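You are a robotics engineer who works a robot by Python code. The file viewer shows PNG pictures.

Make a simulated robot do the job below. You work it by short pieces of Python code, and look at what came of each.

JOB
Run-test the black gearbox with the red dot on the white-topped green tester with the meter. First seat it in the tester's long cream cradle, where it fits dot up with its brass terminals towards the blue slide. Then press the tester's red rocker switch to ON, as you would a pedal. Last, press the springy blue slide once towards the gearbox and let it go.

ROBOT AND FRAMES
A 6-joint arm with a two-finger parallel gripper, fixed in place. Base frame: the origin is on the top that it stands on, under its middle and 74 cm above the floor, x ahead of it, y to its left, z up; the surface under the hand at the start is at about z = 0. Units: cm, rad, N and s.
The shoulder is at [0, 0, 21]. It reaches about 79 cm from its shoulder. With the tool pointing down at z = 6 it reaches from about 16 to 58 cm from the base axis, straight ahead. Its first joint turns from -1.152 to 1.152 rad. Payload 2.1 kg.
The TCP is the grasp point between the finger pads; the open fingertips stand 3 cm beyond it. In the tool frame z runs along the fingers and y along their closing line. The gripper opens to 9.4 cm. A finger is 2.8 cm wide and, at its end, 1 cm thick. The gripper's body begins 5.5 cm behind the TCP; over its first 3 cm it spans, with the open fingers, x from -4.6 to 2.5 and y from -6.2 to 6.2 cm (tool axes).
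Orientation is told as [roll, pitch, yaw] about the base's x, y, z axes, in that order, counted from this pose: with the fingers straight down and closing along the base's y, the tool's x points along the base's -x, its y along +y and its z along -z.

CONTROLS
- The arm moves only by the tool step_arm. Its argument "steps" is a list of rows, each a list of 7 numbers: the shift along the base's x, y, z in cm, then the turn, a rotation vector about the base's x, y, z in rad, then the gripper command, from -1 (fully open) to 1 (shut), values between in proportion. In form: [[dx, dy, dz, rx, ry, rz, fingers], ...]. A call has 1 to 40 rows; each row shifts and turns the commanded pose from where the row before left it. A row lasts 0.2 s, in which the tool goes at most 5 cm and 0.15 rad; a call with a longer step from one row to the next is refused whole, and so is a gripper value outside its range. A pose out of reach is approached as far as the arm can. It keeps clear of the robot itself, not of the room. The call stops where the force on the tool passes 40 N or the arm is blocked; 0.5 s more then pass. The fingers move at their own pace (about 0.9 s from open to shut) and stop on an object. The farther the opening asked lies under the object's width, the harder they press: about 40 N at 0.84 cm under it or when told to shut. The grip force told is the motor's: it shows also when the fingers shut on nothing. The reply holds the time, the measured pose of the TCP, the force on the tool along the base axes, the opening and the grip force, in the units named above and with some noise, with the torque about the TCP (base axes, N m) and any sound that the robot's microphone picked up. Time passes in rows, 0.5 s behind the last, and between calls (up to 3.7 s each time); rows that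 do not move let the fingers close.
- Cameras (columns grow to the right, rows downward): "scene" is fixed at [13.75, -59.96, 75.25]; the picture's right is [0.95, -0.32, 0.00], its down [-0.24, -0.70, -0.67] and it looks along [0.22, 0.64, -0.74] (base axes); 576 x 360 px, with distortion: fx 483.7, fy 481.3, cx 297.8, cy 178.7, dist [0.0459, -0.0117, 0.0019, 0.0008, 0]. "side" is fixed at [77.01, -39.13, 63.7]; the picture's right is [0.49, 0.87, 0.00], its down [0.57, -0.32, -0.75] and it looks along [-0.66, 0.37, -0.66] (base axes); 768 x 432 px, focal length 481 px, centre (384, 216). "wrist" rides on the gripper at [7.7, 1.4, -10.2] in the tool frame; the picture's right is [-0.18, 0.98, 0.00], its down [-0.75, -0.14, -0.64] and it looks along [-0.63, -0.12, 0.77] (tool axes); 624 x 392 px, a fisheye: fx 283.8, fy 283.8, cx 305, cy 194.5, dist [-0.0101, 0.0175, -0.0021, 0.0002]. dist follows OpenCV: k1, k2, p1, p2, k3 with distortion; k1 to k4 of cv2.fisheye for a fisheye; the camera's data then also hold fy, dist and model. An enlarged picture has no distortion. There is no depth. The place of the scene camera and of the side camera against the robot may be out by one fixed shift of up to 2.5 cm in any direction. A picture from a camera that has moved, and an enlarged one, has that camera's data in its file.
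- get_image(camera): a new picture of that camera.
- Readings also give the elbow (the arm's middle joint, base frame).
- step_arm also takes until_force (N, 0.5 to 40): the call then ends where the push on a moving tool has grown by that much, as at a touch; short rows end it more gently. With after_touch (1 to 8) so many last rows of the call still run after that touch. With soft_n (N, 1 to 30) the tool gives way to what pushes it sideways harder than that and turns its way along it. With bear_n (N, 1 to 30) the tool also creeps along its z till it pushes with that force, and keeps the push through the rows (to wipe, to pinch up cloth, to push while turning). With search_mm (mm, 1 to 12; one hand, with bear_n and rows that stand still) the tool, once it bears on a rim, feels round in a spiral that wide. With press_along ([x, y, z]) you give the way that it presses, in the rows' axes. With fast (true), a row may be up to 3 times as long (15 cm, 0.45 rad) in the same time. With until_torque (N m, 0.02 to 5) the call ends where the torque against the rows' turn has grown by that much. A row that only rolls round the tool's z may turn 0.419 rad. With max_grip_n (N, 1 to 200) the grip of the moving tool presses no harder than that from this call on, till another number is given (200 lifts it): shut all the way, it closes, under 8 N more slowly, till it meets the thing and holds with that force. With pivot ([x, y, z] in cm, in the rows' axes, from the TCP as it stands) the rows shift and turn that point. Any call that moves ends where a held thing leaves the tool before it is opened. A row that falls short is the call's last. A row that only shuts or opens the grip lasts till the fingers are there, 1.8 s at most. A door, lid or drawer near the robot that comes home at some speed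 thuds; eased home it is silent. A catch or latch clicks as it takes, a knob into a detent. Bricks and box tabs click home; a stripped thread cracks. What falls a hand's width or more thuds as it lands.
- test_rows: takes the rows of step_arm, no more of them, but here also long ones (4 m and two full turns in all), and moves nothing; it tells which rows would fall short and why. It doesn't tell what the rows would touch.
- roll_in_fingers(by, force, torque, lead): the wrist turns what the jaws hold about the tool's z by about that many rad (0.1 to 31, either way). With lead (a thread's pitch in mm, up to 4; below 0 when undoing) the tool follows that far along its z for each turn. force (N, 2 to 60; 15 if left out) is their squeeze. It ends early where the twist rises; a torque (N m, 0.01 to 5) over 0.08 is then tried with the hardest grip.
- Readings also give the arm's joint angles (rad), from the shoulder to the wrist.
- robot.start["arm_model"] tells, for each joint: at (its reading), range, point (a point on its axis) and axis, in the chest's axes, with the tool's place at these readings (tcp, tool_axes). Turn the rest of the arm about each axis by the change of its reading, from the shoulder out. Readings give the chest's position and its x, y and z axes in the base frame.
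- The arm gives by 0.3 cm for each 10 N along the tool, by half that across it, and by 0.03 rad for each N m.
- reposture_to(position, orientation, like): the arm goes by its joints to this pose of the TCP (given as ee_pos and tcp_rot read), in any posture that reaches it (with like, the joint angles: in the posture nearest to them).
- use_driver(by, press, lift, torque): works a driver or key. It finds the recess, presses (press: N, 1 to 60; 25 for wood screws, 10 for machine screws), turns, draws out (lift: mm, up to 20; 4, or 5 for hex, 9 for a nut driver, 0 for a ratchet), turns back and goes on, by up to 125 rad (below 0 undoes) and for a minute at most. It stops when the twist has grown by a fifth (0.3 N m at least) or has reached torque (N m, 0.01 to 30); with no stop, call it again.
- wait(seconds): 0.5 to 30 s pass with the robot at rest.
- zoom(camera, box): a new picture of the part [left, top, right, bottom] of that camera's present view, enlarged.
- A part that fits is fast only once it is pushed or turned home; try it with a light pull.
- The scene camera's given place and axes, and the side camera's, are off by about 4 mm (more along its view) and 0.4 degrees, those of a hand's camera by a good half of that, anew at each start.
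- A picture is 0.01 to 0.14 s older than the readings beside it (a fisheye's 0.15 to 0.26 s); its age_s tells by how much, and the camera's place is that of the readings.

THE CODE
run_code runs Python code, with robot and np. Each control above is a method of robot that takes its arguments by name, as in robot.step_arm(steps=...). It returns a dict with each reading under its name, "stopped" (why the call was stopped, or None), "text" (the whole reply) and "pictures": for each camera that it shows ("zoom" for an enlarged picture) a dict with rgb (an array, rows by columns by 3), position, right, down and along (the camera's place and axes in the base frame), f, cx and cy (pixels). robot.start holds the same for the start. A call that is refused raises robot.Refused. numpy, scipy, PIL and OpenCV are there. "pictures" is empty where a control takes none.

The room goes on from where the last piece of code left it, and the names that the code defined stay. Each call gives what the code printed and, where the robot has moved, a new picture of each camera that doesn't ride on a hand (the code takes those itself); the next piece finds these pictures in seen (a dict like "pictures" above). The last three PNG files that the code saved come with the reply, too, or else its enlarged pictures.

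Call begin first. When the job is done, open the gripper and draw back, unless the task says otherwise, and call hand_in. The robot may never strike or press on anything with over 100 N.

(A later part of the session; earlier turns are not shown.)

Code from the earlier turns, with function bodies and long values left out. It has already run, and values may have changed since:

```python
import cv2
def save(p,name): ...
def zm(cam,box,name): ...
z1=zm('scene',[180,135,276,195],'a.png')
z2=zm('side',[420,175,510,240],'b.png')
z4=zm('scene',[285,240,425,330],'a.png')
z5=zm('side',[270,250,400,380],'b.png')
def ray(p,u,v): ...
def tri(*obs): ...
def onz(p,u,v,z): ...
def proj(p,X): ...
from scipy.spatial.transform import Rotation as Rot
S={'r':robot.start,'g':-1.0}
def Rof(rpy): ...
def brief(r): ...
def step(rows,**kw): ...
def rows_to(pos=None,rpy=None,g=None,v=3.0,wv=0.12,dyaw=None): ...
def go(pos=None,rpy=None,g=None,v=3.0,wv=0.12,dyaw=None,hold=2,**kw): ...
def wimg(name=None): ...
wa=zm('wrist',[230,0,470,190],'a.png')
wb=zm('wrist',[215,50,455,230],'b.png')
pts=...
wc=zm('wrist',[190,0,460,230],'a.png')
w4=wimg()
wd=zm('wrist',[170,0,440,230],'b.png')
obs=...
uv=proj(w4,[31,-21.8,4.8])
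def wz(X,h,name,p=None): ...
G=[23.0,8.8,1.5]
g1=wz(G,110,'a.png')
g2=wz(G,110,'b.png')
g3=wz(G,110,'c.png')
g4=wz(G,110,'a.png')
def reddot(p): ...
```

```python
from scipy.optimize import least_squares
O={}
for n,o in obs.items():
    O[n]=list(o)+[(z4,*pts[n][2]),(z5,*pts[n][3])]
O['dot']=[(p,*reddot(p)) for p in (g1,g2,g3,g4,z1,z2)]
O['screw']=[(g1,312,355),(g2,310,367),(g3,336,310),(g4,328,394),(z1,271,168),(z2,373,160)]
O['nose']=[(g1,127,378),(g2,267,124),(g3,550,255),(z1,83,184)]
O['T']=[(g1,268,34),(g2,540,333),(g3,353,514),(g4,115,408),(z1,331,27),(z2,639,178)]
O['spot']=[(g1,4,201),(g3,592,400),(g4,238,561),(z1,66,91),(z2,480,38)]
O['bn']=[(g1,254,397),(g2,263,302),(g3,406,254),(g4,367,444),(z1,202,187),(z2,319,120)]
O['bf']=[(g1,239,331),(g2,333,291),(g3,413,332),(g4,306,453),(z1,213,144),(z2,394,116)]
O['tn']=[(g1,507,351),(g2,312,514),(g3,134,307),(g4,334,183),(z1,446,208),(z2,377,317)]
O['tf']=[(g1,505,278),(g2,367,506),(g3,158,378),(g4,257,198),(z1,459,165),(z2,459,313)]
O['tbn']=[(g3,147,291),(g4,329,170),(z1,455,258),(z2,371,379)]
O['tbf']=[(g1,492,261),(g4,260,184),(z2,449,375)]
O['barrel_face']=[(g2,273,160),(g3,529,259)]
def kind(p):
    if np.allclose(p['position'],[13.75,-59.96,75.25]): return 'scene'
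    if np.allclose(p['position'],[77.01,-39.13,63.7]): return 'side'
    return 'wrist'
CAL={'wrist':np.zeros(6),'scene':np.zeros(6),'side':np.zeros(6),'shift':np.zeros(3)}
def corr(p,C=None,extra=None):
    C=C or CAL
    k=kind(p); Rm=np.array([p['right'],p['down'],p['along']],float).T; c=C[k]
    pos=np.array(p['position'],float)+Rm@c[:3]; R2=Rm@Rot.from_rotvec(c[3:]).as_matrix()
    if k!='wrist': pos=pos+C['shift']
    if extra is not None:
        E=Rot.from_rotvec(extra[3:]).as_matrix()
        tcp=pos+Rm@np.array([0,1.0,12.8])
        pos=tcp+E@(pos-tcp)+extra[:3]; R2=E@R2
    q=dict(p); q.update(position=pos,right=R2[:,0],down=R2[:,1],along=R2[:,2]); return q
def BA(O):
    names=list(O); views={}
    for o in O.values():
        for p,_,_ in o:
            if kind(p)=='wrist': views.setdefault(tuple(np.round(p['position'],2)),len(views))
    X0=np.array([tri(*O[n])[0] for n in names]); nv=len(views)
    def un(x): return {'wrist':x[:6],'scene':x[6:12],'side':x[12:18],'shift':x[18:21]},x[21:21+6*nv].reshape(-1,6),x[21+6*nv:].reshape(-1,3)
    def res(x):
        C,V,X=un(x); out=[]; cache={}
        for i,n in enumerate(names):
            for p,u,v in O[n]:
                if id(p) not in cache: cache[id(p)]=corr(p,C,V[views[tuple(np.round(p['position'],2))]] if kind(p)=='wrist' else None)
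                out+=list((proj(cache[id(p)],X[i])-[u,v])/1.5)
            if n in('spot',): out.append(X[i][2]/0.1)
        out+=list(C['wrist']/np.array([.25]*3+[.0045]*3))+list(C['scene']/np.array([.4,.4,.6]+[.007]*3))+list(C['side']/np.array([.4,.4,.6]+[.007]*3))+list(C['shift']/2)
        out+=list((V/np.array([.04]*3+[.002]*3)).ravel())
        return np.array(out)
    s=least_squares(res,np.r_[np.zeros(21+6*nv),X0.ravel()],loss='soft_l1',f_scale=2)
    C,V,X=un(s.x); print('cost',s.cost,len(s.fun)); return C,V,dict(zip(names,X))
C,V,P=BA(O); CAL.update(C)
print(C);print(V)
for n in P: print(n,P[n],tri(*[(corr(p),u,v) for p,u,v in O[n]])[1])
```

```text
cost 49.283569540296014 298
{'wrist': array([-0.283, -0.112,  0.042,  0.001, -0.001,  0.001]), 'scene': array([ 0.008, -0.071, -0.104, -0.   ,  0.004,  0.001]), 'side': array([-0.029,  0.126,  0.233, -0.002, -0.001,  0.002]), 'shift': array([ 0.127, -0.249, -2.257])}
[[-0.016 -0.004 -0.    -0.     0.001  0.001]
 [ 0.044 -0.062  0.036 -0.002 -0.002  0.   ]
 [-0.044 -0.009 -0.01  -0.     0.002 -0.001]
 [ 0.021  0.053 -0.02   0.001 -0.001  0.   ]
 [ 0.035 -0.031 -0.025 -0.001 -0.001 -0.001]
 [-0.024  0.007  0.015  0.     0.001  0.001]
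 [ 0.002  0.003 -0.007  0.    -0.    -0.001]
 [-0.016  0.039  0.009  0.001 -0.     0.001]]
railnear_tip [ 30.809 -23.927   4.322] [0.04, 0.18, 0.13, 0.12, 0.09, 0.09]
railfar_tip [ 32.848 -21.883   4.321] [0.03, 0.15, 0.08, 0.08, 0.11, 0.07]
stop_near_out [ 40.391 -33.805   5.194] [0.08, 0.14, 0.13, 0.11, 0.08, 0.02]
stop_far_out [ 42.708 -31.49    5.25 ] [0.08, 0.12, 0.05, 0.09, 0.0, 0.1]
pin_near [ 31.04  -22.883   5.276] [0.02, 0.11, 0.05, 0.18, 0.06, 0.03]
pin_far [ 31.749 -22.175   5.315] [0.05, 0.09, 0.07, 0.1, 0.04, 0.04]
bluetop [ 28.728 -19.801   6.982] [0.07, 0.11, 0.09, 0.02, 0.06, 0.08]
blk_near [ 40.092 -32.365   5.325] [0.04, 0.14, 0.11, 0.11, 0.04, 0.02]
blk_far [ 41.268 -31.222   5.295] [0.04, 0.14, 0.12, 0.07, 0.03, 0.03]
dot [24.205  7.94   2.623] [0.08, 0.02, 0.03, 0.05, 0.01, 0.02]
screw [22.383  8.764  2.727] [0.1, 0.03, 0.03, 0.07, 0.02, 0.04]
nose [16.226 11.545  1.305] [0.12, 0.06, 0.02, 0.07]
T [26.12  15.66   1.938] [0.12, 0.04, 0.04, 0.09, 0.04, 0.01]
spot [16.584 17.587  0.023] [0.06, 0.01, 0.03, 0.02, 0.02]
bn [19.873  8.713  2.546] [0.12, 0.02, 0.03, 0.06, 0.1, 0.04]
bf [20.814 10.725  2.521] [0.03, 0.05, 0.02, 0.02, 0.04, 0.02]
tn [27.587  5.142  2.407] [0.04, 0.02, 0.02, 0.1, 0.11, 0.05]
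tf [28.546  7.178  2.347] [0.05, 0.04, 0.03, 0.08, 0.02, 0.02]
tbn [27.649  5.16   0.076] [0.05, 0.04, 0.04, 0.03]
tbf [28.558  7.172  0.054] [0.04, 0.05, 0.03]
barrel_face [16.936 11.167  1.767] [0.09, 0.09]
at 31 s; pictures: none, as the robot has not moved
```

```python
def gw(w): return 1-2*w/9.4
tm=(P['tn']+P['tf'])/2; bm=(P['bn']+P['bf'])/2
ug=(bm-tm); ug[2]=0; ug/=np.linalg.norm(ug); yawg=np.arctan2(ug[1],ug[0]); print(yawg)
gp=tm+5.5*ug; print(gp)
r=go([gp[0],gp[1],10],[0,0,yawg],g=gw(4.4),hold=5)
r=go([gp[0],gp[1],6.6],[0,0,yawg],v=1.5)
r=go([gp[0],gp[1],6.6],[0,0,yawg]); robot.wait(seconds=0.5)
g5=wz([gp[0],gp[1],2.6],100,'a.png')
s1=zm('side',[420,150,510,240],'b.png')
s2=zm('scene',[180,120,276,195],'c.png')
```

```text
2.7098384899694556
[23.071  8.462  2.377]
t 32.7 pos [23.21  8.42  9.81] rot [0.002, 0.003, 2.706] F [0.0, 0.8, -0.7] T [0.01, 0.01, 0.01] w 4.41 ff 0.0 stop None
   joints [-0.349, -0.18, 0.0, 2.271, -0.003, 1.571, -2.358]
   > mean force: [-0.1, 0.0, -0.23]
   > joints allow a turn about the tool's z of: [5.236, -0.524]
t 33.8 pos [23.1   8.38  6.66] rot [0.003, -0.008, 2.716] F [0.3, -0.1, -0.3] T [0.0, -0.01, 0.0] w 4.41 ff 0.1 stop None
   joints [-0.347, -0.026, 0.0, 2.484, 0.002, 1.578, -2.368]
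   > mean force: [-0.41, -0.16, -0.61]
   > joints allow a turn about the tool's z of: [5.236, -0.524]
t 34.5 pos [22.99  8.58  6.72] rot [0.003, 0.003, 2.705] F [-0.5, 0.3, 0.3] T [-0.01, 0.0, 0.0] w 4.41 ff 0.0 stop None
   joints [-0.358, -0.033, 0.0, 2.482, -0.003, 1.571, -2.347]
   > mean force: [0.03, 0.09, -0.62]
   > joints allow a turn about the tool's z of: [5.236, -0.524]
b.png (432, 768, 3) {'position': array([ 77.01, -39.13,  63.7 ]), 'right': array([0.491, 0.871, 0.   ]), 'down': array([ 0.574, -0.324, -0.752]), 'along': array([-0.655,  0.369, -0.659]), 'f': 2308.1, 'cx': -4.8, 'cy': 316.8, 'age_s': 0.024}
c.png (358, 576, 3) {'position': array([ 13.75, -59.96,  75.25]), 'right': array([ 0.946, -0.324,  0.   ]), 'down': array([-0.24 , -0.701, -0.671]), 'along': array([ 0.217,  0.635, -0.741]), 'f': 2300.3, 'cx': 619.3, 'cy': 280.5, 'age_s': 0.04}
at 35 s; pictures: scene, side, a.png, b.png, c.png
```

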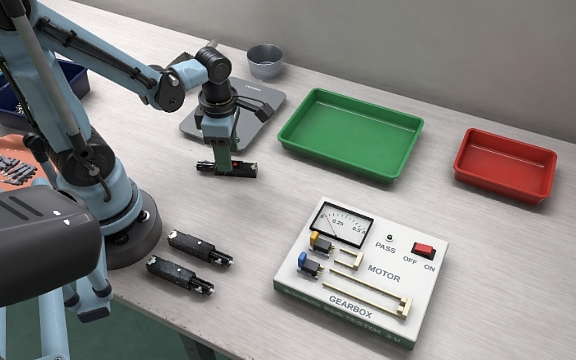

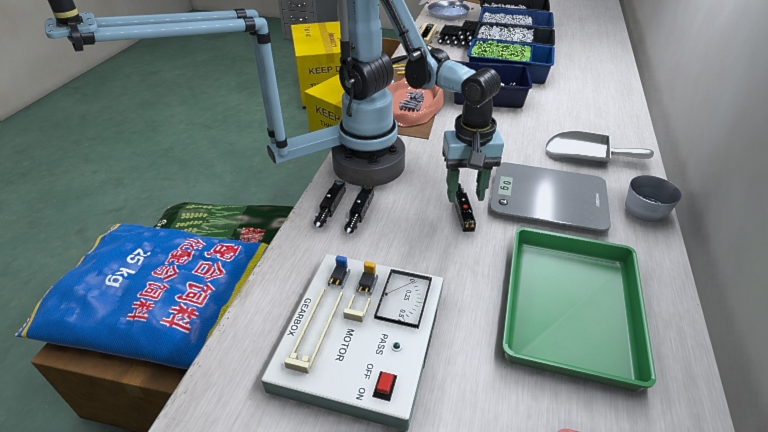

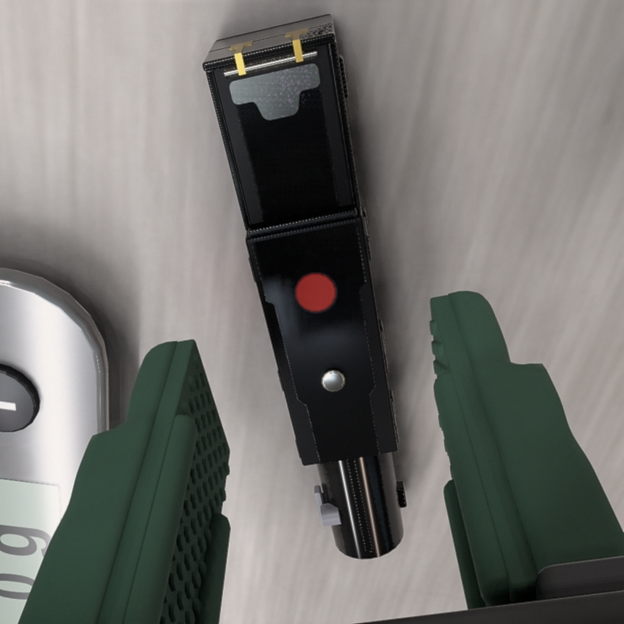

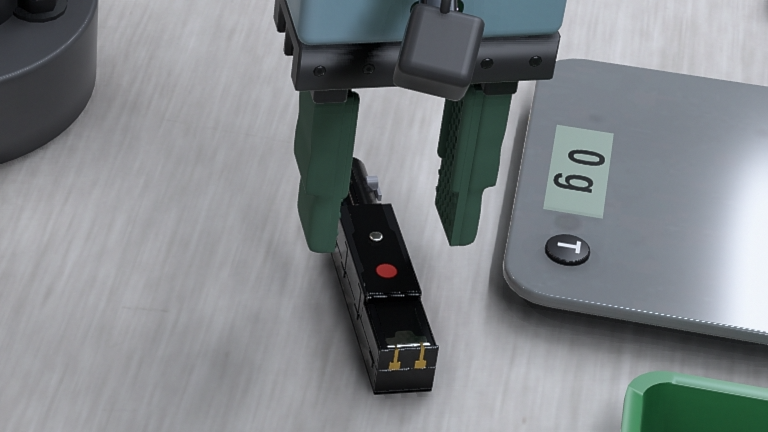

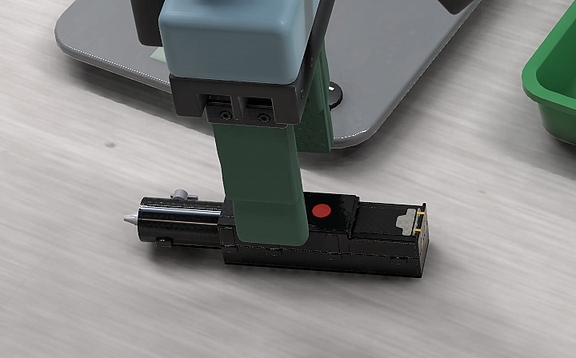

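```python
def ctri(*o): return tri(*[(corr(p),u,v) for p,u,v in o])
def toolR(r=None):
    r=r or S['r']; return Rof(r['tcp_rot']).as_matrix()@np.diag([-1,1,-1.])
def intool(X,r=None):
    r=r or S['r']; return toolR(r).T@(np.array(X)-np.array(r['ee_pos']))
for o in [((g5,193,340),(s1,451,245)),((g5,431,296),(s1,336,250))]:
    X,e=ctri(*o); print(X,e,intool(X))
X,e=ctri((g5,*reddot(g5)),(s1,*reddot(s1)),(s2,*reddot(s2))); print(X,e,intool(X))
print(onz(corr(g5),*reddot(g5),2.62))
r=go([gp[0]+0.03,gp[1]-0.05,4.0],[0,0,yawg],v=0.8,until_force=6)
g6=wz([gp[0],gp[1],2.6],110,'a.png')
s1=zm('side',[420,150,510,240],'b.png')
s2=zm('scene',[180,120,276,195],'c.png')
```

```text
[25.285 10.072  3.812] [0.03, 0.03] [ 1.44  -2.331  2.905]
[23.483  5.879  3.991] [0.02, 0.02] [1.58  2.231 2.741]
[24.221  7.907  2.638] [0.04, 0.01, 0.03] [1.388 0.077 4.086]
[24.248  7.882  2.62 ]
t 36.6 pos [22.97  8.35  3.94] rot [-0.006, 0.001, 2.706] F [-0.7, 0.3, 0.9] T [0.03, -0.01, -0.01] w 4.41 ff 0.1 stop None
   joints [-0.346, 0.129, 0.0, 2.677, 0.003, 1.566, -2.361]
   > mean force: [0.28, -0.3, -0.69]
   > joints allow a turn about the tool's z of: [5.236, -0.524]
b.png (432, 768, 3) {'position': array([ 77.01, -39.13,  63.7 ]), 'right': array([0.491, 0.871, 0.   ]), 'down': array([ 0.574, -0.324, -0.752]), 'along': array([-0.655,  0.369, -0.659]), 'f': 2308.1, 'cx': -4.8, 'cy': 316.8, 'age_s': 0.022}
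c.png (358, 576, 3) {'position': array([ 13.75, -59.96,  75.25]), 'right': array([ 0.946, -0.324,  0.   ]), 'down': array([-0.24 , -0.701, -0.671]), 'along': array([ 0.217,  0.635, -0.741]), 'f': 2300.3, 'cx': 619.3, 'cy': 280.5, 'age_s': 0.038}
at 37 s; pictures: scene, side, a.png, b.png, c.png
```

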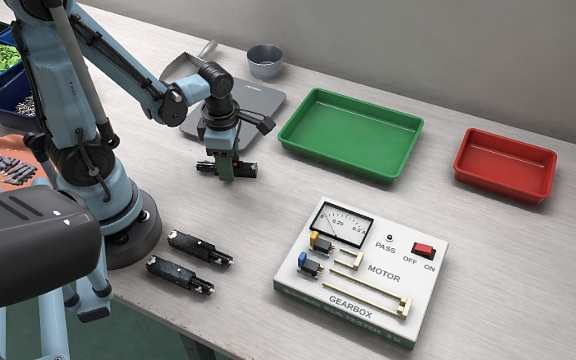

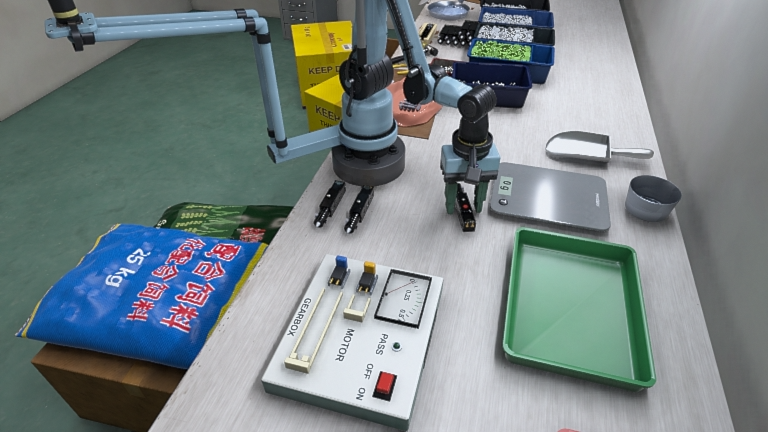

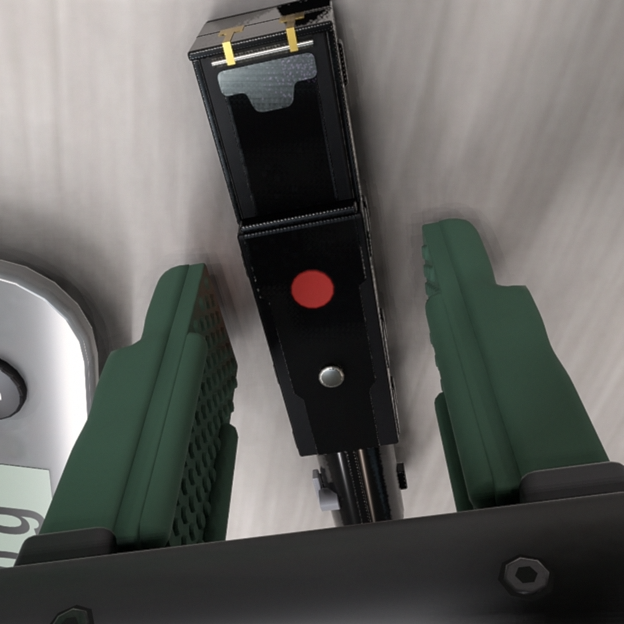

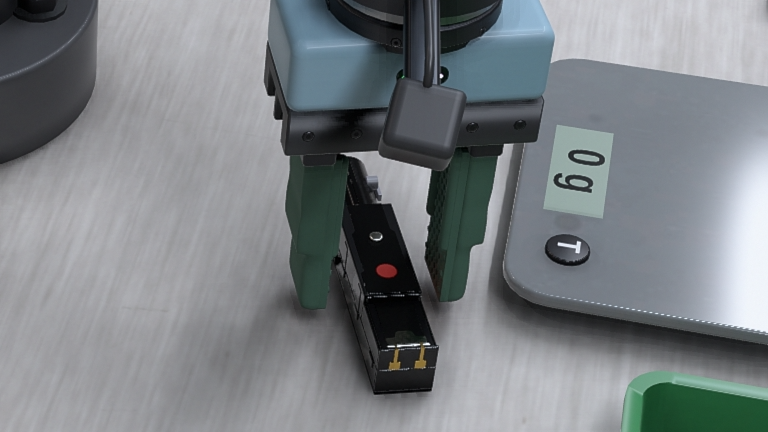

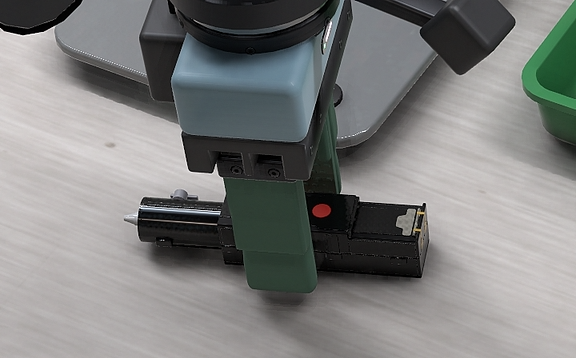

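```python
r=step([[0,0,0,0,0,0,1]]*4,max_grip_n=22)
robot.wait(seconds=0.5)
rg=S['r']
g7=wz([gp[0],gp[1],2.6],110,'a.png')
r=step([[0,0,0.5,0,0,0,1]]*2+[[0,0,1.5,0,0,0,1]]*4+[[0,0,0,0,0,0,1]]*2)
robot.wait(seconds=0.5)
g8=wz([gp[0],gp[1],9.6],110,'b.png')
s1=zm('side',[420,130,520,230],'c.png')
print(reddot(g7),reddot(g8))
```

```text
t 38.9 pos [22.97  8.35  3.94] rot [-0.005, 0.002, 2.706] F [0.4, -0.5, 0.2] T [0.02, 0.02, 0.04] w 2.21 ff 18.9 stop None
   joints [-0.346, 0.127, 0.0, 2.677, 0.003, 1.566, -2.36]
   > mean force: [-0.23, -0.04, 0.23]
   > joints allow a turn about the tool's z of: [5.236, -0.524]
t 41.2 pos [22.99  8.21 10.96] rot [-0.005, 0.002, 2.706] F [-0.7, 0.5, 0.2] T [0.0, -0.01, -0.04] w 2.21 ff 20.0 stop None
   joints [-0.344, -0.236, 0.0, 2.203, 0.003, 1.566, -2.363]
   > mean force: [0.22, -0.07, -0.07]
   > joints allow a turn about the tool's z of: [5.236, -0.524]
c.png (432, 768, 3) {'position': array([ 77.01, -39.13,  63.7 ]), 'right': array([0.491, 0.871, 0.   ]), 'down': array([ 0.574, -0.324, -0.752]), 'along': array([-0.655,  0.369, -0.659]), 'f': 2077.3, 'cx': 12.5, 'cy': 371.5, 'age_s': 0.029}
Traceback (most recent call last):
  File "code14", line 10, in <module>
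    print(reddot(g7),reddot(g8))
          ~~~~~~^^^^
  File "code10", line 6, in reddot
    n,l,st,c=cv2.connectedComponentsWithStats(m); i=1+np.argmax(st[1:,4]); return c[i]
                                                      ~~~~~~~~~^^^^^^^^^^
ValueError: attempt to get argmax of an empty sequence
at 42 s; pictures: scene, side, a.png, b.png, c.png
```

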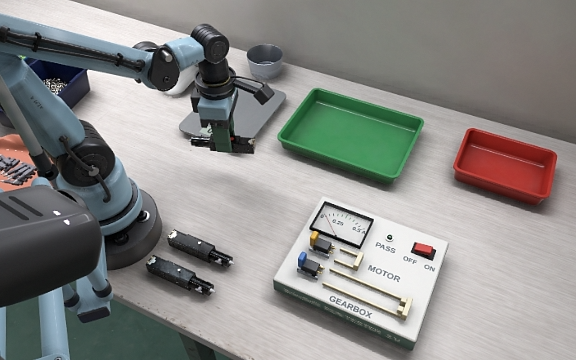

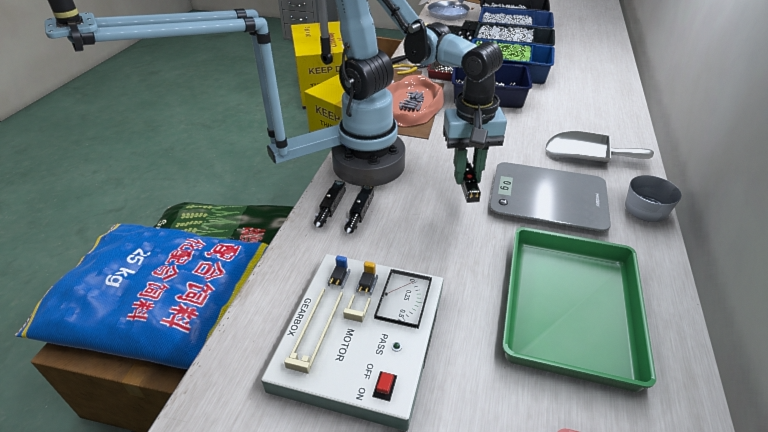

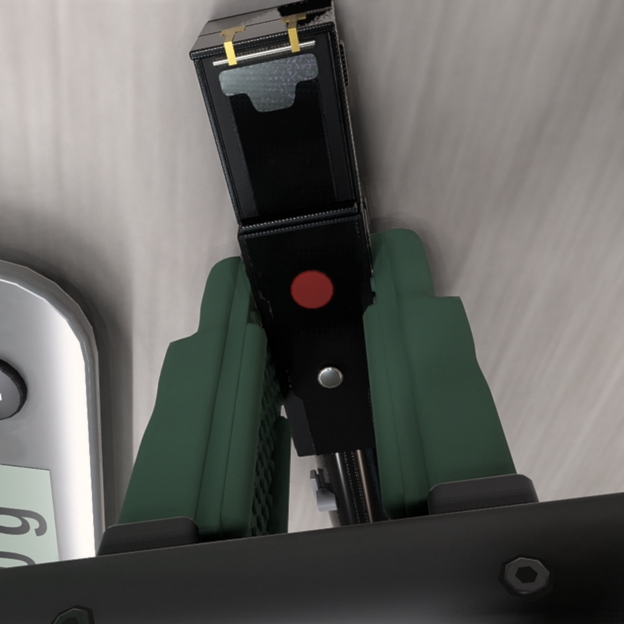

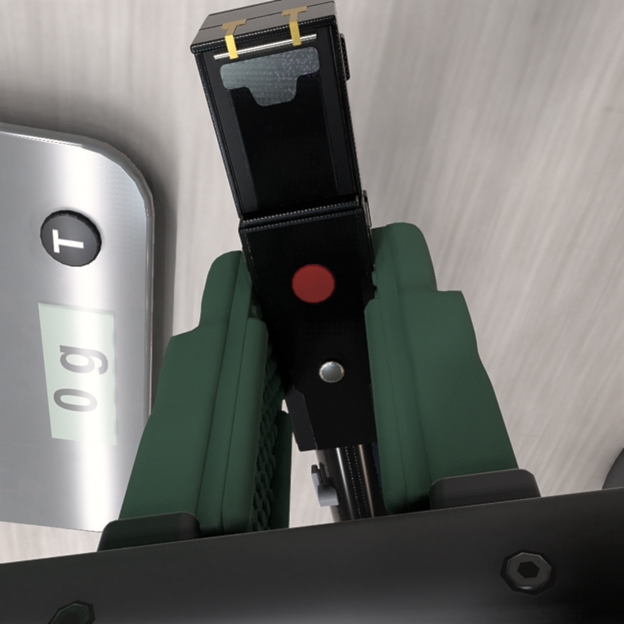

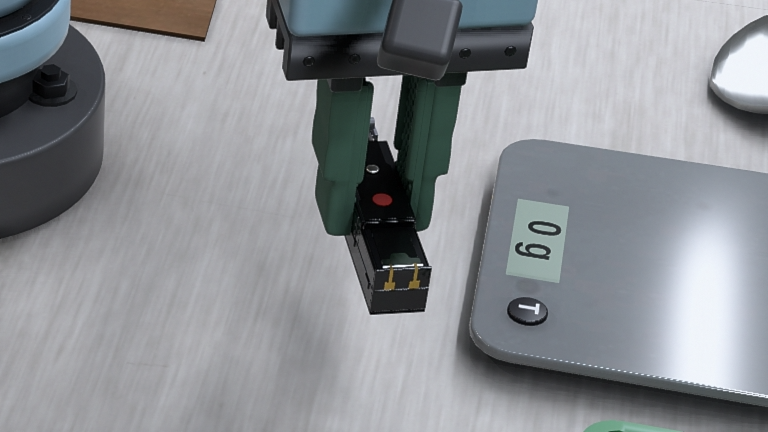

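```python
GT={n:intool(P[n],rg) for n in ('tn','tf','tbn','tbf','bn','bf','nose','dot','screw')}
for n in GT: print(n,GT[n])
rt=(P['railnear_tip']+P['railfar_tip'])/2; so=(P['stop_near_out']+P['stop_far_out'])/2
uc=so-rt; uc[2]=0; uc/=np.linalg.norm(uc); vc=np.array([-uc[1],uc[0],0]); yawc=np.arctan2(uc[1],uc[0]); print(yawc,rt,uc)
def cr(X): d=np.array(X)-rt; return np.array([d@uc,d@vc,X[2]])
def uncr(s,l,z): X=rt+s*uc+l*vc; X[2]=z; return X
for n in obs: print(n,cr(P[n]))
r=go([24,7,17],hold=0)
r=go([31,-6,17],dyaw=-1.75,hold=0)
T=uncr(5.25,0,17)
r=go(T,[0,0,yawc])
r=go(uncr(5.25,0,11.5),[0,0,yawc],v=1.5); robot.wait(seconds=0.5)
h1=wz(uncr(3,0,7),130,'a.png')
s1=zm('side',[260,250,400,390],'b.png')
s2=zm('scene',[285,230,425,330],'c.png')
```

```text
tn [5.537 0.968 1.54 ]
tf [ 5.546 -1.282  1.61 ]
tbn [5.58  0.937 3.871]
tbf [ 5.555 -1.271  3.904]
bn [-2.963  0.985  1.383]
bf [-2.96  -1.236  1.419]
nose [-7.468 -0.038  2.62 ]
dot [ 1.29  -0.143  1.32 ]
screw [-0.71  -0.121  1.212]
-0.7865107492040715 [ 31.828 -22.905   4.322] [ 0.706 -0.708  0.   ]
railnear_tip [ 0.003 -1.444  4.322]
railfar_tip [-0.003  1.444  4.321]
stop_near_out [13.764 -1.637  5.194]
stop_far_out [13.762  1.637  5.25 ]
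pin_near [-0.572 -0.543  5.276]
pin_far [-0.573  0.46   5.315]
bluetop [-4.387 -0.003  6.982]
blk_near [12.534 -0.832  5.325]
blk_far [12.555  0.808  5.295]
t 42.8 pos [24.08  7.09 17.04] rot [-0.005, 0.002, 2.706] F [0.6, 0.0, 0.1] T [-0.02, 0.01, 0.02] w 2.21 ff 19.4 stop None
   joints [-0.283, -0.36, 0.0, 1.887, 0.003, 1.566, -2.423]
   > joints allow a turn about the tool's z of: [5.411, -0.524]
t 46.3 pos [30.92 -6.02 17.11] rot [-0.012, -0.001, 0.96] F [1.1, -0.4, -0.2] T [0.01, 0.02, 0.05] w 2.21 ff 19.7 stop None
   joints [0.188, -0.077, 0.0, 1.953, -0.003, 1.562, -1.147]
   > joints allow a turn about the tool's z of: [4.014, -1.745]
t 49.8 pos [ 35.57 -26.45  16.89] rot [0.0, -0.002, -0.783] F [1.2, -0.8, -1.2] T [0.0, 0.01, 0.0] w 2.21 ff 19.3 stop None
   joints [0.641, 0.431, 0.0, 1.866, 0.002, 1.569, 0.143]
   > mean force: [-0.06, -0.09, -0.52]
   > joints allow a turn about the tool's z of: [2.793, -3.142]
t 51.2 pos [ 35.49 -26.68  11.46] rot [0.008, 0.001, -0.782] F [-0.2, 0.0, -1.4] T [-0.01, -0.02, 0.0] w 2.21 ff 19.8 stop None
   joints [0.648, 0.513, 0.0, 2.058, 0.009, 1.573, 0.134]
   > mean force: [-0.08, -0.21, -0.64]
   > joints allow a turn about the tool's z of: [2.793, -3.142]
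b.png (432, 768, 3) {'position': array([ 77.01, -39.13,  63.7 ]), 'right': array([0.491, 0.871, 0.   ]), 'down': array([ 0.574, -0.324, -0.752]), 'along': array([-0.655,  0.369, -0.659]), 'f': 1483.8, 'cx': 550.6, 'cy': -104.9, 'age_s': 0.038}
c.png (358, 576, 3) {'position': array([ 13.75, -59.96,  75.25]), 'right': array([ 0.946, -0.324,  0.   ]), 'down': array([-0.24 , -0.701, -0.671]), 'along': array([ 0.217,  0.635, -0.741]), 'f': 1735.6, 'cx': 83.7, 'cy': -184.0, 'age_s': 0.021}
at 52 s; pictures: scene, side, a.png, b.png, c.png
```

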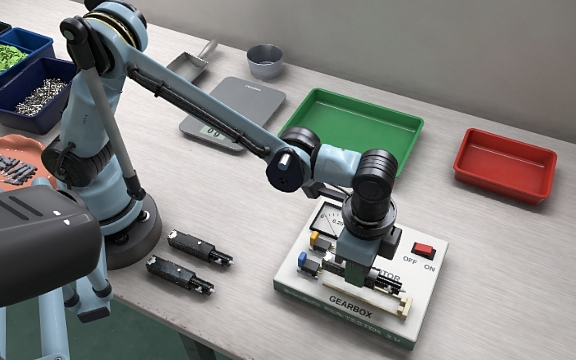

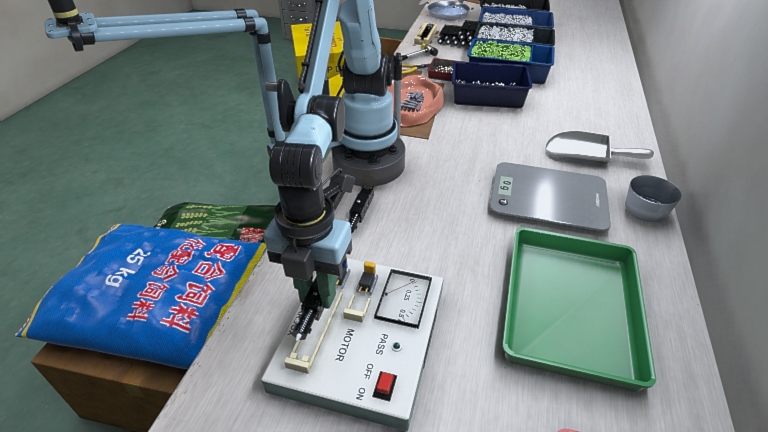

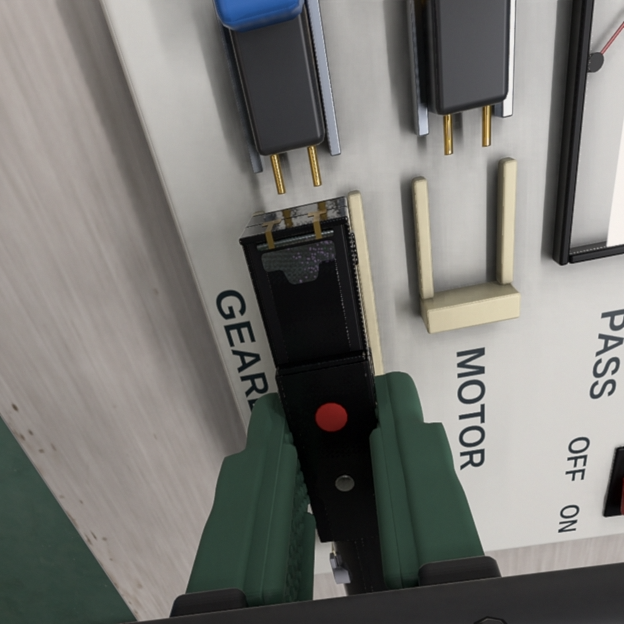

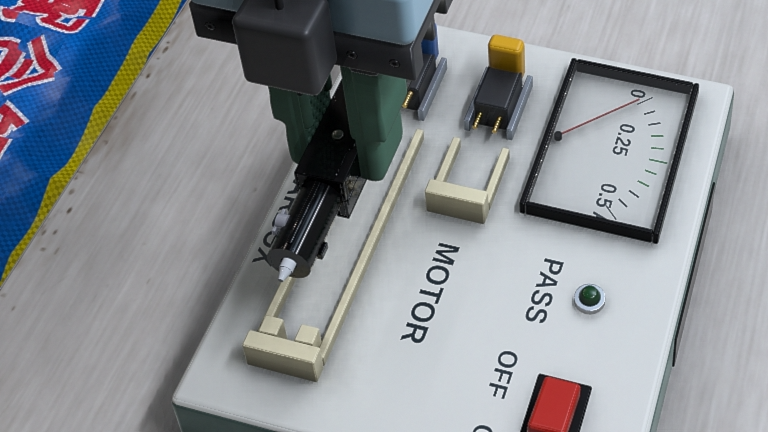

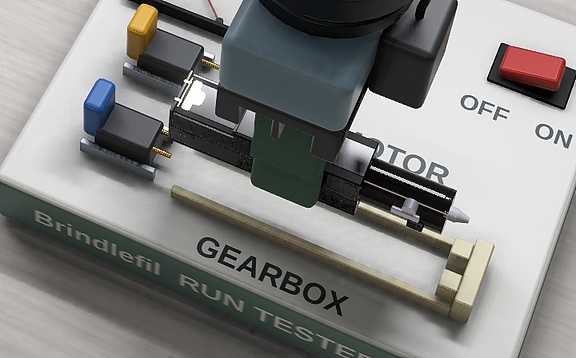

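```python
def gnow(r=None):
    r=r or S['r']; return {n:cr(np.array(r['ee_pos'])+toolR(r)@GT[n]) for n in GT}
def show():
    g=gnow(); print('term bottom mid',(g['tbn']+g['tbf'])/2,'body end top mid',(g['bn']+g['bf'])/2,'nose',g['nose'],'tcp',cr(S['r']['ee_pos']))
show()
c=corr(h1)
print('pins',cr(onz(c,282,192,5.3)),cr(onz(c,318,185,5.3)),'rail',cr(onz(c,355,195,4.32)))
print('gb',cr(onz(c,346,197,7.57)),cr(onz(c,254,215,7.57)),cr(onz(c,348,216,9.89)),cr(onz(c,240,239,9.89)))
print('nose',*[cr(x) if i==0 else x for i,x in enumerate(ctri((s1,282,279),(s2,469,219)))])
r=go(uncr(5.25,0.1,9.6),[0,0,yawc],v=0.8,until_force=4); robot.wait(seconds=0.5)
show()
h2=wz(uncr(0,0,5.5),60,'a.png')
s1=zm('side',[275,315,345,385],'b.png')
s2=zm('scene',[310,250,420,325],'c.png')
```

```text
term bottom mid [-0.312 -0.235  7.577] body end top mid [ 8.22  -0.175 10.055] nose [12.724 -0.058  8.832] tcp [ 5.259 -0.074 11.46 ]
pins [-0.578 -0.6    5.3  ] [-0.56   0.394  5.3  ] rail [0.004 1.362 4.32 ]
gb [-0.495  1.081  7.57 ] [-0.527 -1.152  7.57 ] [-0.518  1.054  9.89 ] [-0.51 -1.2   9.89]
nose [12.482  0.055  8.951] [0.02, 0.02]
t 53.0 pos [ 35.7  -26.46   9.56] rot [-0.001, 0.0, -0.79] F [0.0, -0.6, 0.1] T [0.0, 0.04, -0.03] w 2.21 ff 19.0 stop None
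   joints [0.639, 0.552, 0.0, 2.121, 0.0, 1.569, 0.152]
   > mean force: [0.43, 0.11, -0.67]
   > joints allow a turn about the tool's z of: [2.793, -3.142]
term bottom mid [-0.317  0.078  5.673] body end top mid [8.213 0.092 8.159] nose [12.719  0.163  6.94 ] tcp [5.252 0.23  9.56 ]
b.png (432, 768, 3) {'position': array([ 77.01, -39.13,  63.7 ]), 'right': array([0.491, 0.871, 0.   ]), 'down': array([ 0.574, -0.324, -0.752]), 'along': array([-0.655,  0.369, -0.659]), 'f': 2967.6, 'cx': 840.7, 'cy': -611.0, 'age_s': 0.016}
c.png (358, 576, 3) {'position': array([ 13.75, -59.96,  75.25]), 'right': array([ 0.946, -0.324,  0.   ]), 'down': array([-0.24 , -0.701, -0.671]), 'along': array([ 0.217,  0.635, -0.741]), 'f': 2315.4, 'cx': -32.2, 'cy': -341.3, 'age_s': 0.032}
at 54 s; pictures: scene, side, a.png, b.png, c.png
```

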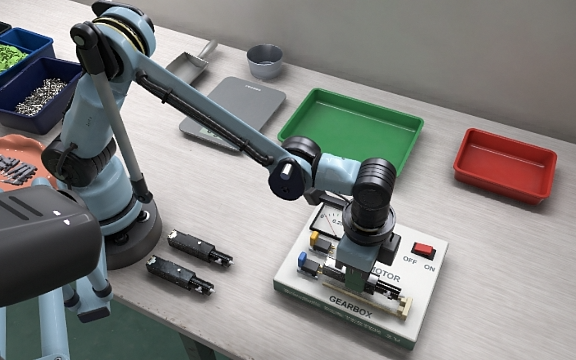

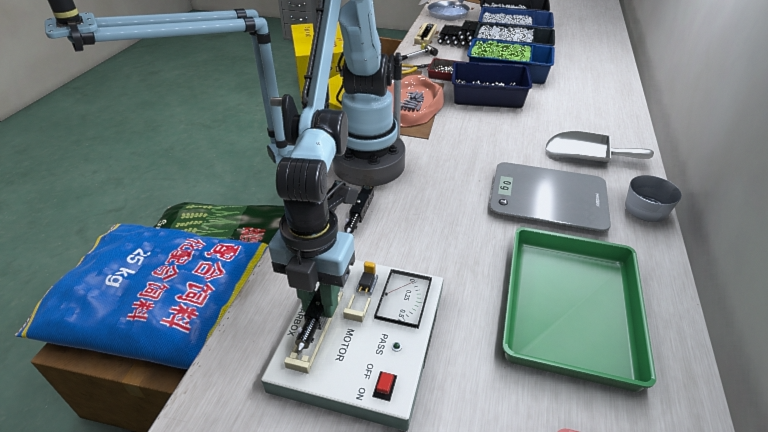

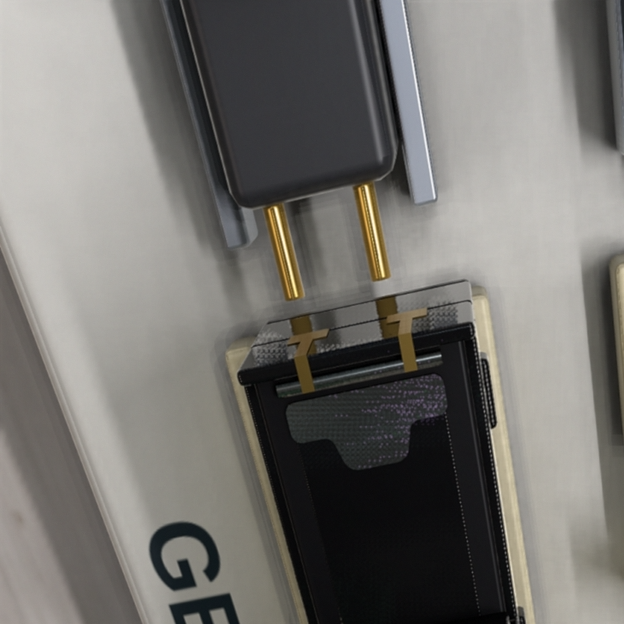

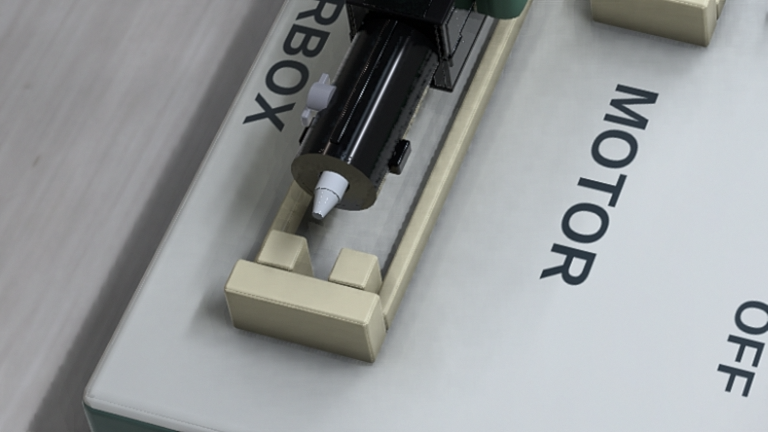

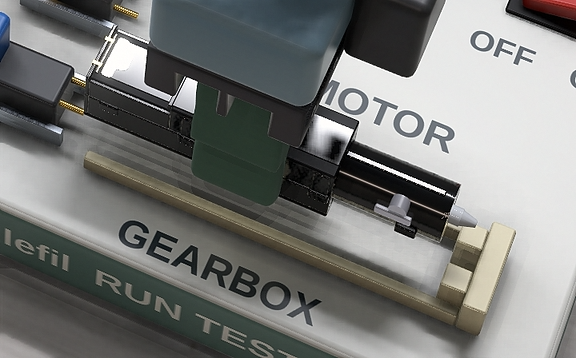

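```python
c=corr(h2)
print('pins',cr(onz(c,294,299,5.3)),cr(onz(c,382,279,5.3)))
print('rail outer corners',cr(onz(c,226,351,4.32)),cr(onz(c,487,294,4.32)))
print('gb bottom',cr(onz(c,470,280,5.67)),cr(onz(c,260,324,5.67)),'top',cr(onz(c,473,324,8.0)),cr(onz(c,238,376,8.0)))
def pc(n,*o):
    X,e=ctri(*o); print(n,cr(X),e); return cr(X)
pc('nose',(s1,317,217),(s2,477,223))
pc('barrel face top',(s1,330,157),(s2,459,184))
pc('blk near inner top corner(slide side, inside)',(s1,306,238),(s2,450,262))
pc('blk near outer top corner',(s1,271,230),(s2,440,285))
pc('blk far inner top corner',(s1,342,248),(s2,457,244))
pc('stop near inner top',(s1,238,260),(s2,461,304))
pc('stop near outer top',(s1,224,290),(s2,481,313))
pc('stop far outer top',(s1,366,326),(s2,517,231))
pc('stop near outer bottom',(s1,234,326),(s2,476,335))
```

```text
pins [-0.602 -0.551  5.3  ] [-0.603  0.464  5.3  ]
rail outer corners [-0.077 -1.663  4.32 ] [-0.066  1.599  4.32 ]
gb bottom [-0.464  1.427  5.67 ] [-0.494 -0.937  5.67 ] top [-0.481  1.399  8.   ] [-0.478 -0.874  8.   ]
nose [12.624  0.203  7.078] [0.02, 0.02]
barrel face top [11.828  0.414  8.358] [0.14, 0.14]
blk near inner top corner(slide side, inside) [12.217 -0.468  5.367] [0.01, 0.01]
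blk near outer top corner [12.178 -1.314  5.263] [0.01, 0.01]
blk far inner top corner [12.198  0.322  5.25 ] [0.04, 0.04]
stop near inner top [13.013 -1.676  5.273] [0.03, 0.03]
stop near outer top [13.698 -1.676  5.211] [0.06, 0.06]
stop far outer top [13.813  1.566  5.316] [0.02, 0.02]
stop near outer bottom [13.743 -1.673  3.808] [0.01, 0.01]
at 54 s; pictures: none, as the robot has not moved
```

```python
def rel(ds=0,dl=0,dz=0,n=1,g=None,hold=2,dyaw=0,**kw):
    d=ds*uc+dl*vc+np.array([0,0,dz]); g=S['g'] if g is None else g
    return step([list(d/n)+[0,0,dyaw/n,g]]*n+[[0]*6+[g]]*hold,**kw)
r=rel(0.24,-0.26,0,n=2); show()
r=rel(0,0,-1.05,n=4,until_force=3); robot.wait(seconds=0.5); show()
h2=wz(uncr(0,0,5.5),60,'a.png')
s1=zm('side',[275,315,345,385],'b.png')
s2=zm('scene',[310,250,420,325],'c.png')
```

```text
t 54.4 pos [ 35.57 -26.98   9.52] rot [0.001, 0.0, -0.79] F [0.8, -0.9, -1.1] T [-0.02, 0.01, 0.0] w 2.21 ff 19.3 stop None
   joints [0.646, 0.557, 0.0, 2.121, 0.0, 1.569, 0.145]
   > mean force: [0.29, 0.09, -0.15]
   > joints allow a turn about the tool's z of: [2.793, -3.142]
term bottom mid [-0.04  -0.373  5.632] body end top mid [ 8.489 -0.364  8.119] nose [12.995 -0.291  6.9  ] tcp [ 5.528 -0.23   9.52 ]
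t 55.8 pos [ 35.68 -26.84   8.61] rot [0.001, 0.0, -0.79] F [0.3, 0.0, -0.5] T [-0.03, -0.01, 0.01] w 2.21 ff 19.6 stop None
   joints [0.646, 0.583, 0.0, 2.152, 0.0, 1.569, 0.145]
   > mean force: [0.07, 0.11, -0.52]
   > joints allow a turn about the tool's z of: [2.793, -3.142]
term bottom mid [-0.062 -0.196  4.722] body end top mid [ 8.468 -0.187  7.209] nose [12.974 -0.115  5.99 ] tcp [ 5.506 -0.053  8.61 ]
b.png (432, 768, 3) {'position': array([ 77.01, -39.13,  63.7 ]), 'right': array([0.491, 0.871, 0.   ]), 'down': array([ 0.574, -0.324, -0.752]), 'along': array([-0.655,  0.369, -0.659]), 'f': 2967.6, 'cx': 840.7, 'cy': -611.0, 'age_s': 0.041}
c.png (358, 576, 3) {'position': array([ 13.75, -59.96,  75.25]), 'right': array([ 0.946, -0.324,  0.   ]), 'down': array([-0.24 , -0.701, -0.671]), 'along': array([ 0.217,  0.635, -0.741]), 'f': 2315.4, 'cx': -32.2, 'cy': -341.3, 'age_s': 0.024}
at 56 s; pictures: scene, side, a.png, b.png, c.png
```

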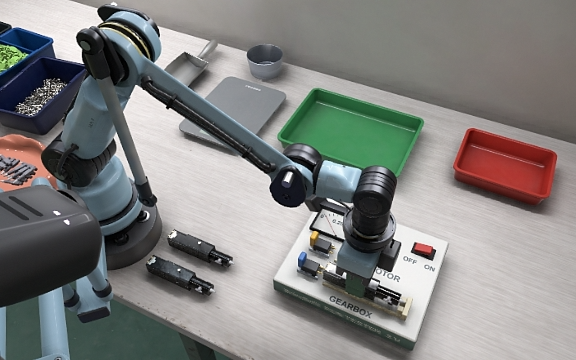

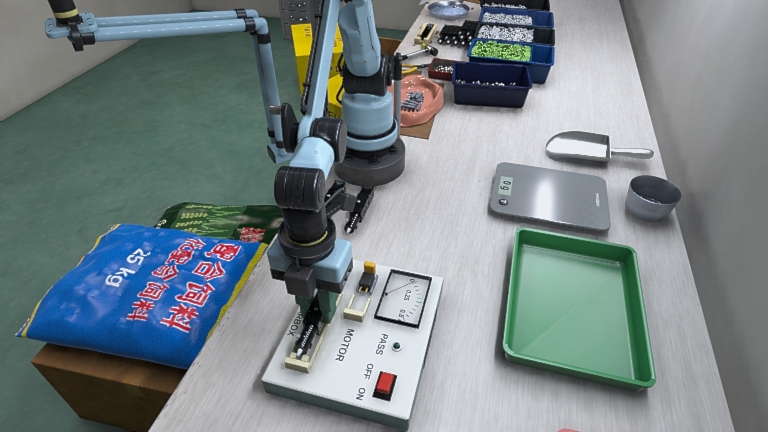

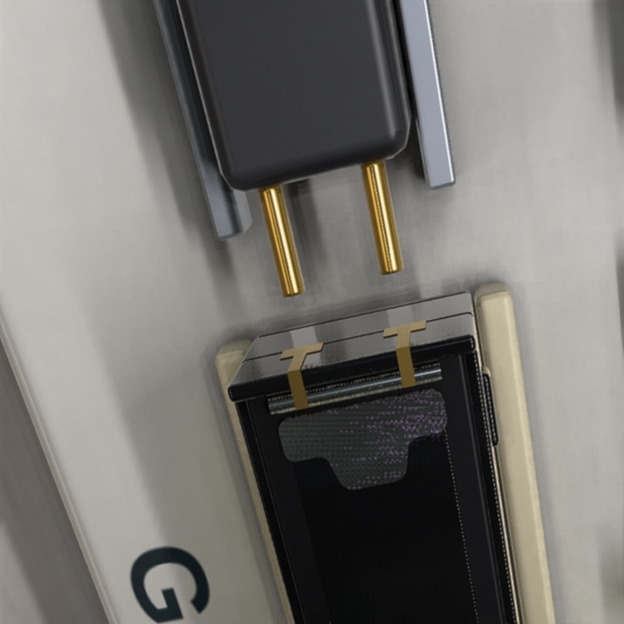

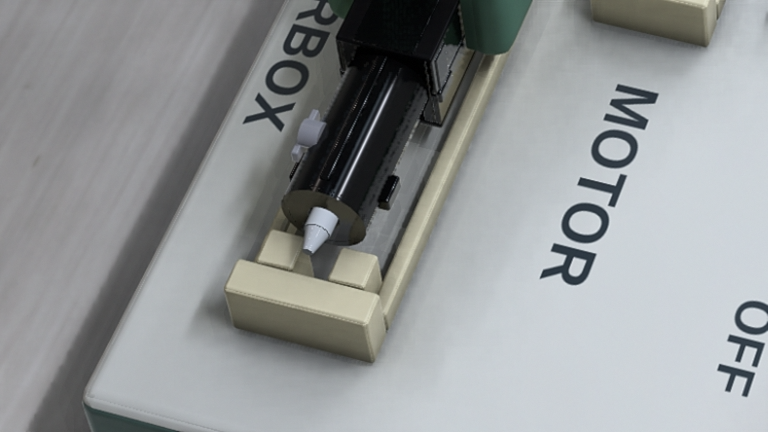

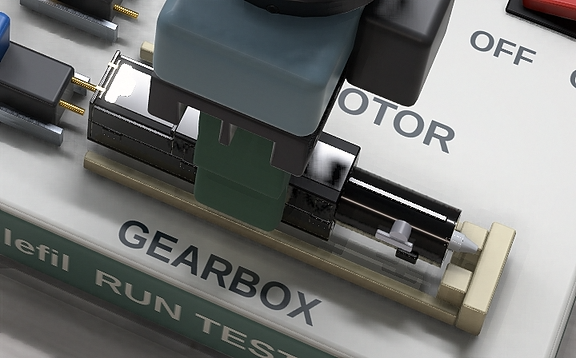

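```python
c=corr(h2)
print('pins',cr(onz(c,294,295,5.3)),cr(onz(c,393,272,5.3)))
print('rail outer corners',cr(onz(c,217,354,4.32)),cr(onz(c,511,289,4.32)))
print('gb bottom',cr(onz(c,471,292,4.72)),cr(onz(c,255,338,4.72)),'top',cr(onz(c,474,337,7.05)),cr(onz(c,228,391,7.05)))
pc('nose',(s1,308,251),(s2,481,249))
r=rel(-0.03,0,-1.3,n=13,until_force=4,hold=0); show(); print(robot.wait(seconds=0.6)['text'])
h2=wz(uncr(0,0,5.5),60,'a.png')
s1=zm('side',[275,315,345,385],'b.png')
s2=zm('scene',[310,250,420,325],'c.png')
```

```text
pins [-0.423 -0.545  5.3  ] [-0.427  0.47   5.3  ]
rail outer corners [ 0.099 -1.659  4.32 ] [0.102 1.622 4.32 ]
gb bottom [-0.017  1.198  4.72 ] [-0.036 -1.135  4.72 ] top [-0.046  1.171  7.05 ] [-0.043 -1.111  7.05 ]
nose [12.955 -0.024  6.136] [0.04, 0.04]
t 57.7 pos [ 35.71 -26.81   8.37] rot [-0.001, 0.002, -0.79] F [0.5, 0.4, -0.5] T [0.06, 0.07, 0.01] w 2.21 ff 19.0 stop stopped in row 5: the force on the tool changed by as much as was asked; the commanded pose now lies on the row's line, as far along as the tool got
   joints [0.644, 0.586, 0.0, 2.159, 0.0, 1.569, 0.147]
   > joints allow a turn about the tool's z of: [2.793, -3.142]
   > stopped in row 5: the force on the tool changed by as much as was asked; the commanded pose now lies on the row's line, as far along as the tool got
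term bottom mid [-0.07  -0.162  4.494] body end top mid [ 8.465 -0.148  6.963] nose [12.968 -0.077  5.735] tcp [ 5.506 -0.01   8.37 ]
time: 58.3
ee_pos: [35.71, -26.81, 8.37]
tcp_rot: [0.001, 0.002, -0.79]
contact_force: [1.2, -0.7, 0.3]
mean force: [0.16, -0.41, 0.21]
wrist_torque: [0.05, 0.04, 0.0]
gripper_width: 2.21
finger_force: 19.2
joint angles: [0.644, 0.586, 0.0, 2.159, 0.0, 1.571, 0.147]
elbow: [11.4, -8.66, 41.69]
chest position: [0.05, -0.03, 20.99]
chest axes: [[1.0, 0.0, 0.0], [0.0, 1.0, 0.0], [0.0, 0.0, 1.0]]
b.png (432, 768, 3) {'position': array([ 77.01, -39.13,  63.7 ]), 'right': array([0.491, 0.871, 0.   ]), 'down': array([ 0.574, -0.324, -0.752]), 'along': array([-0.655,  0.369, -0.659]), 'f': 2967.6, 'cx': 840.7, 'cy': -611.0, 'age_s': 0.02}
c.png (358, 576, 3) {'position': array([ 13.75, -59.96,  75.25]), 'right': array([ 0.946, -0.324,  0.   ]), 'down': array([-0.24 , -0.701, -0.671]), 'along': array([ 0.217,  0.635, -0.741]), 'f': 2315.4, 'cx': -32.2, 'cy': -341.3, 'age_s': 0.036}
at 58 s; pictures: scene, side, a.png, b.png, c.png
```

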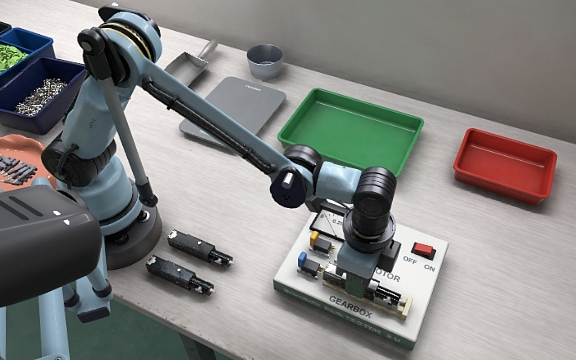

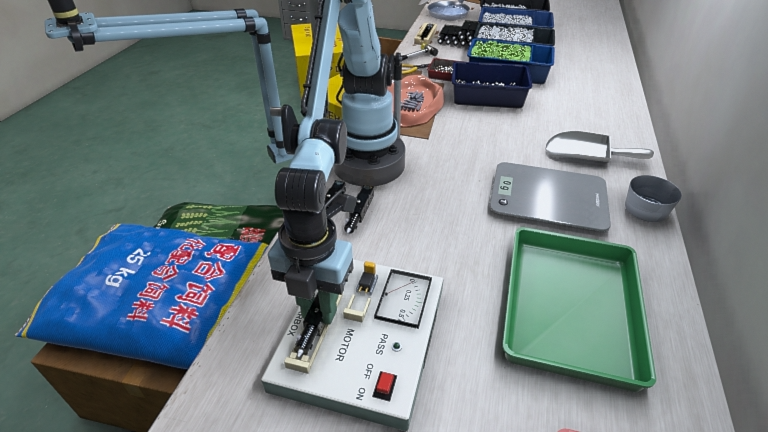

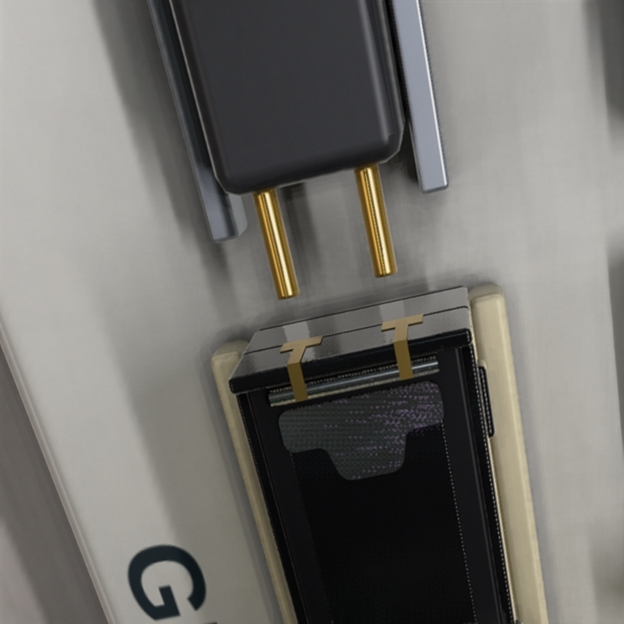

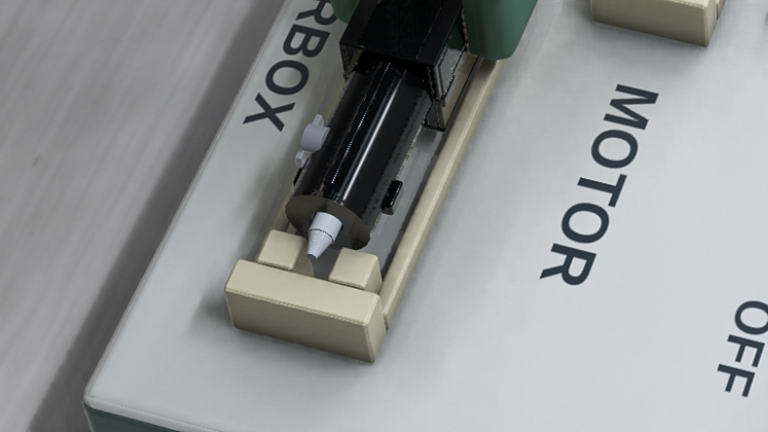

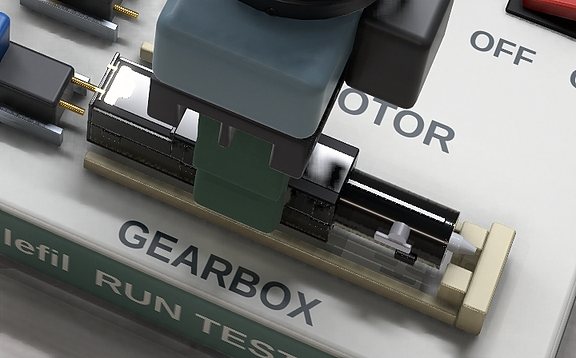

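```python
r=rel(0,-0.11,0.08,n=2); robot.wait(seconds=0.5); show()
h2=wz(uncr(0,0,5.5),45,'a.png')
s1=zm('side',[275,315,345,385],'b.png')
s2=zm('scene',[310,250,420,325],'c.png')
```

```text
t 59.2 pos [ 35.69 -26.95   8.53] rot [0.001, 0.0, -0.79] F [-0.4, 0.2, -0.1] T [-0.02, 0.0, -0.02] w 2.21 ff 19.1 stop None
   joints [0.648, 0.585, 0.0, 2.155, 0.0, 1.569, 0.143]
   > mean force: [-0.24, -0.32, -0.61]
   > joints allow a turn about the tool's z of: [2.793, -3.142]
term bottom mid [ 0.023 -0.267  4.642] body end top mid [ 8.552 -0.258  7.129] nose [13.059 -0.185  5.91 ] tcp [ 5.591 -0.124  8.53 ]
b.png (432, 768, 3) {'position': array([ 77.01, -39.13,  63.7 ]), 'right': array([0.491, 0.871, 0.   ]), 'down': array([ 0.574, -0.324, -0.752]), 'along': array([-0.655,  0.369, -0.659]), 'f': 2967.6, 'cx': 840.7, 'cy': -611.0, 'age_s': 0.044}
c.png (358, 576, 3) {'position': array([ 13.75, -59.96,  75.25]), 'right': array([ 0.946, -0.324,  0.   ]), 'down': array([-0.24 , -0.701, -0.671]), 'along': array([ 0.217,  0.635, -0.741]), 'f': 2315.4, 'cx': -32.2, 'cy': -341.3, 'age_s': 0.027}
at 60 s; pictures: scene, side, a.png, b.png, c.png
```

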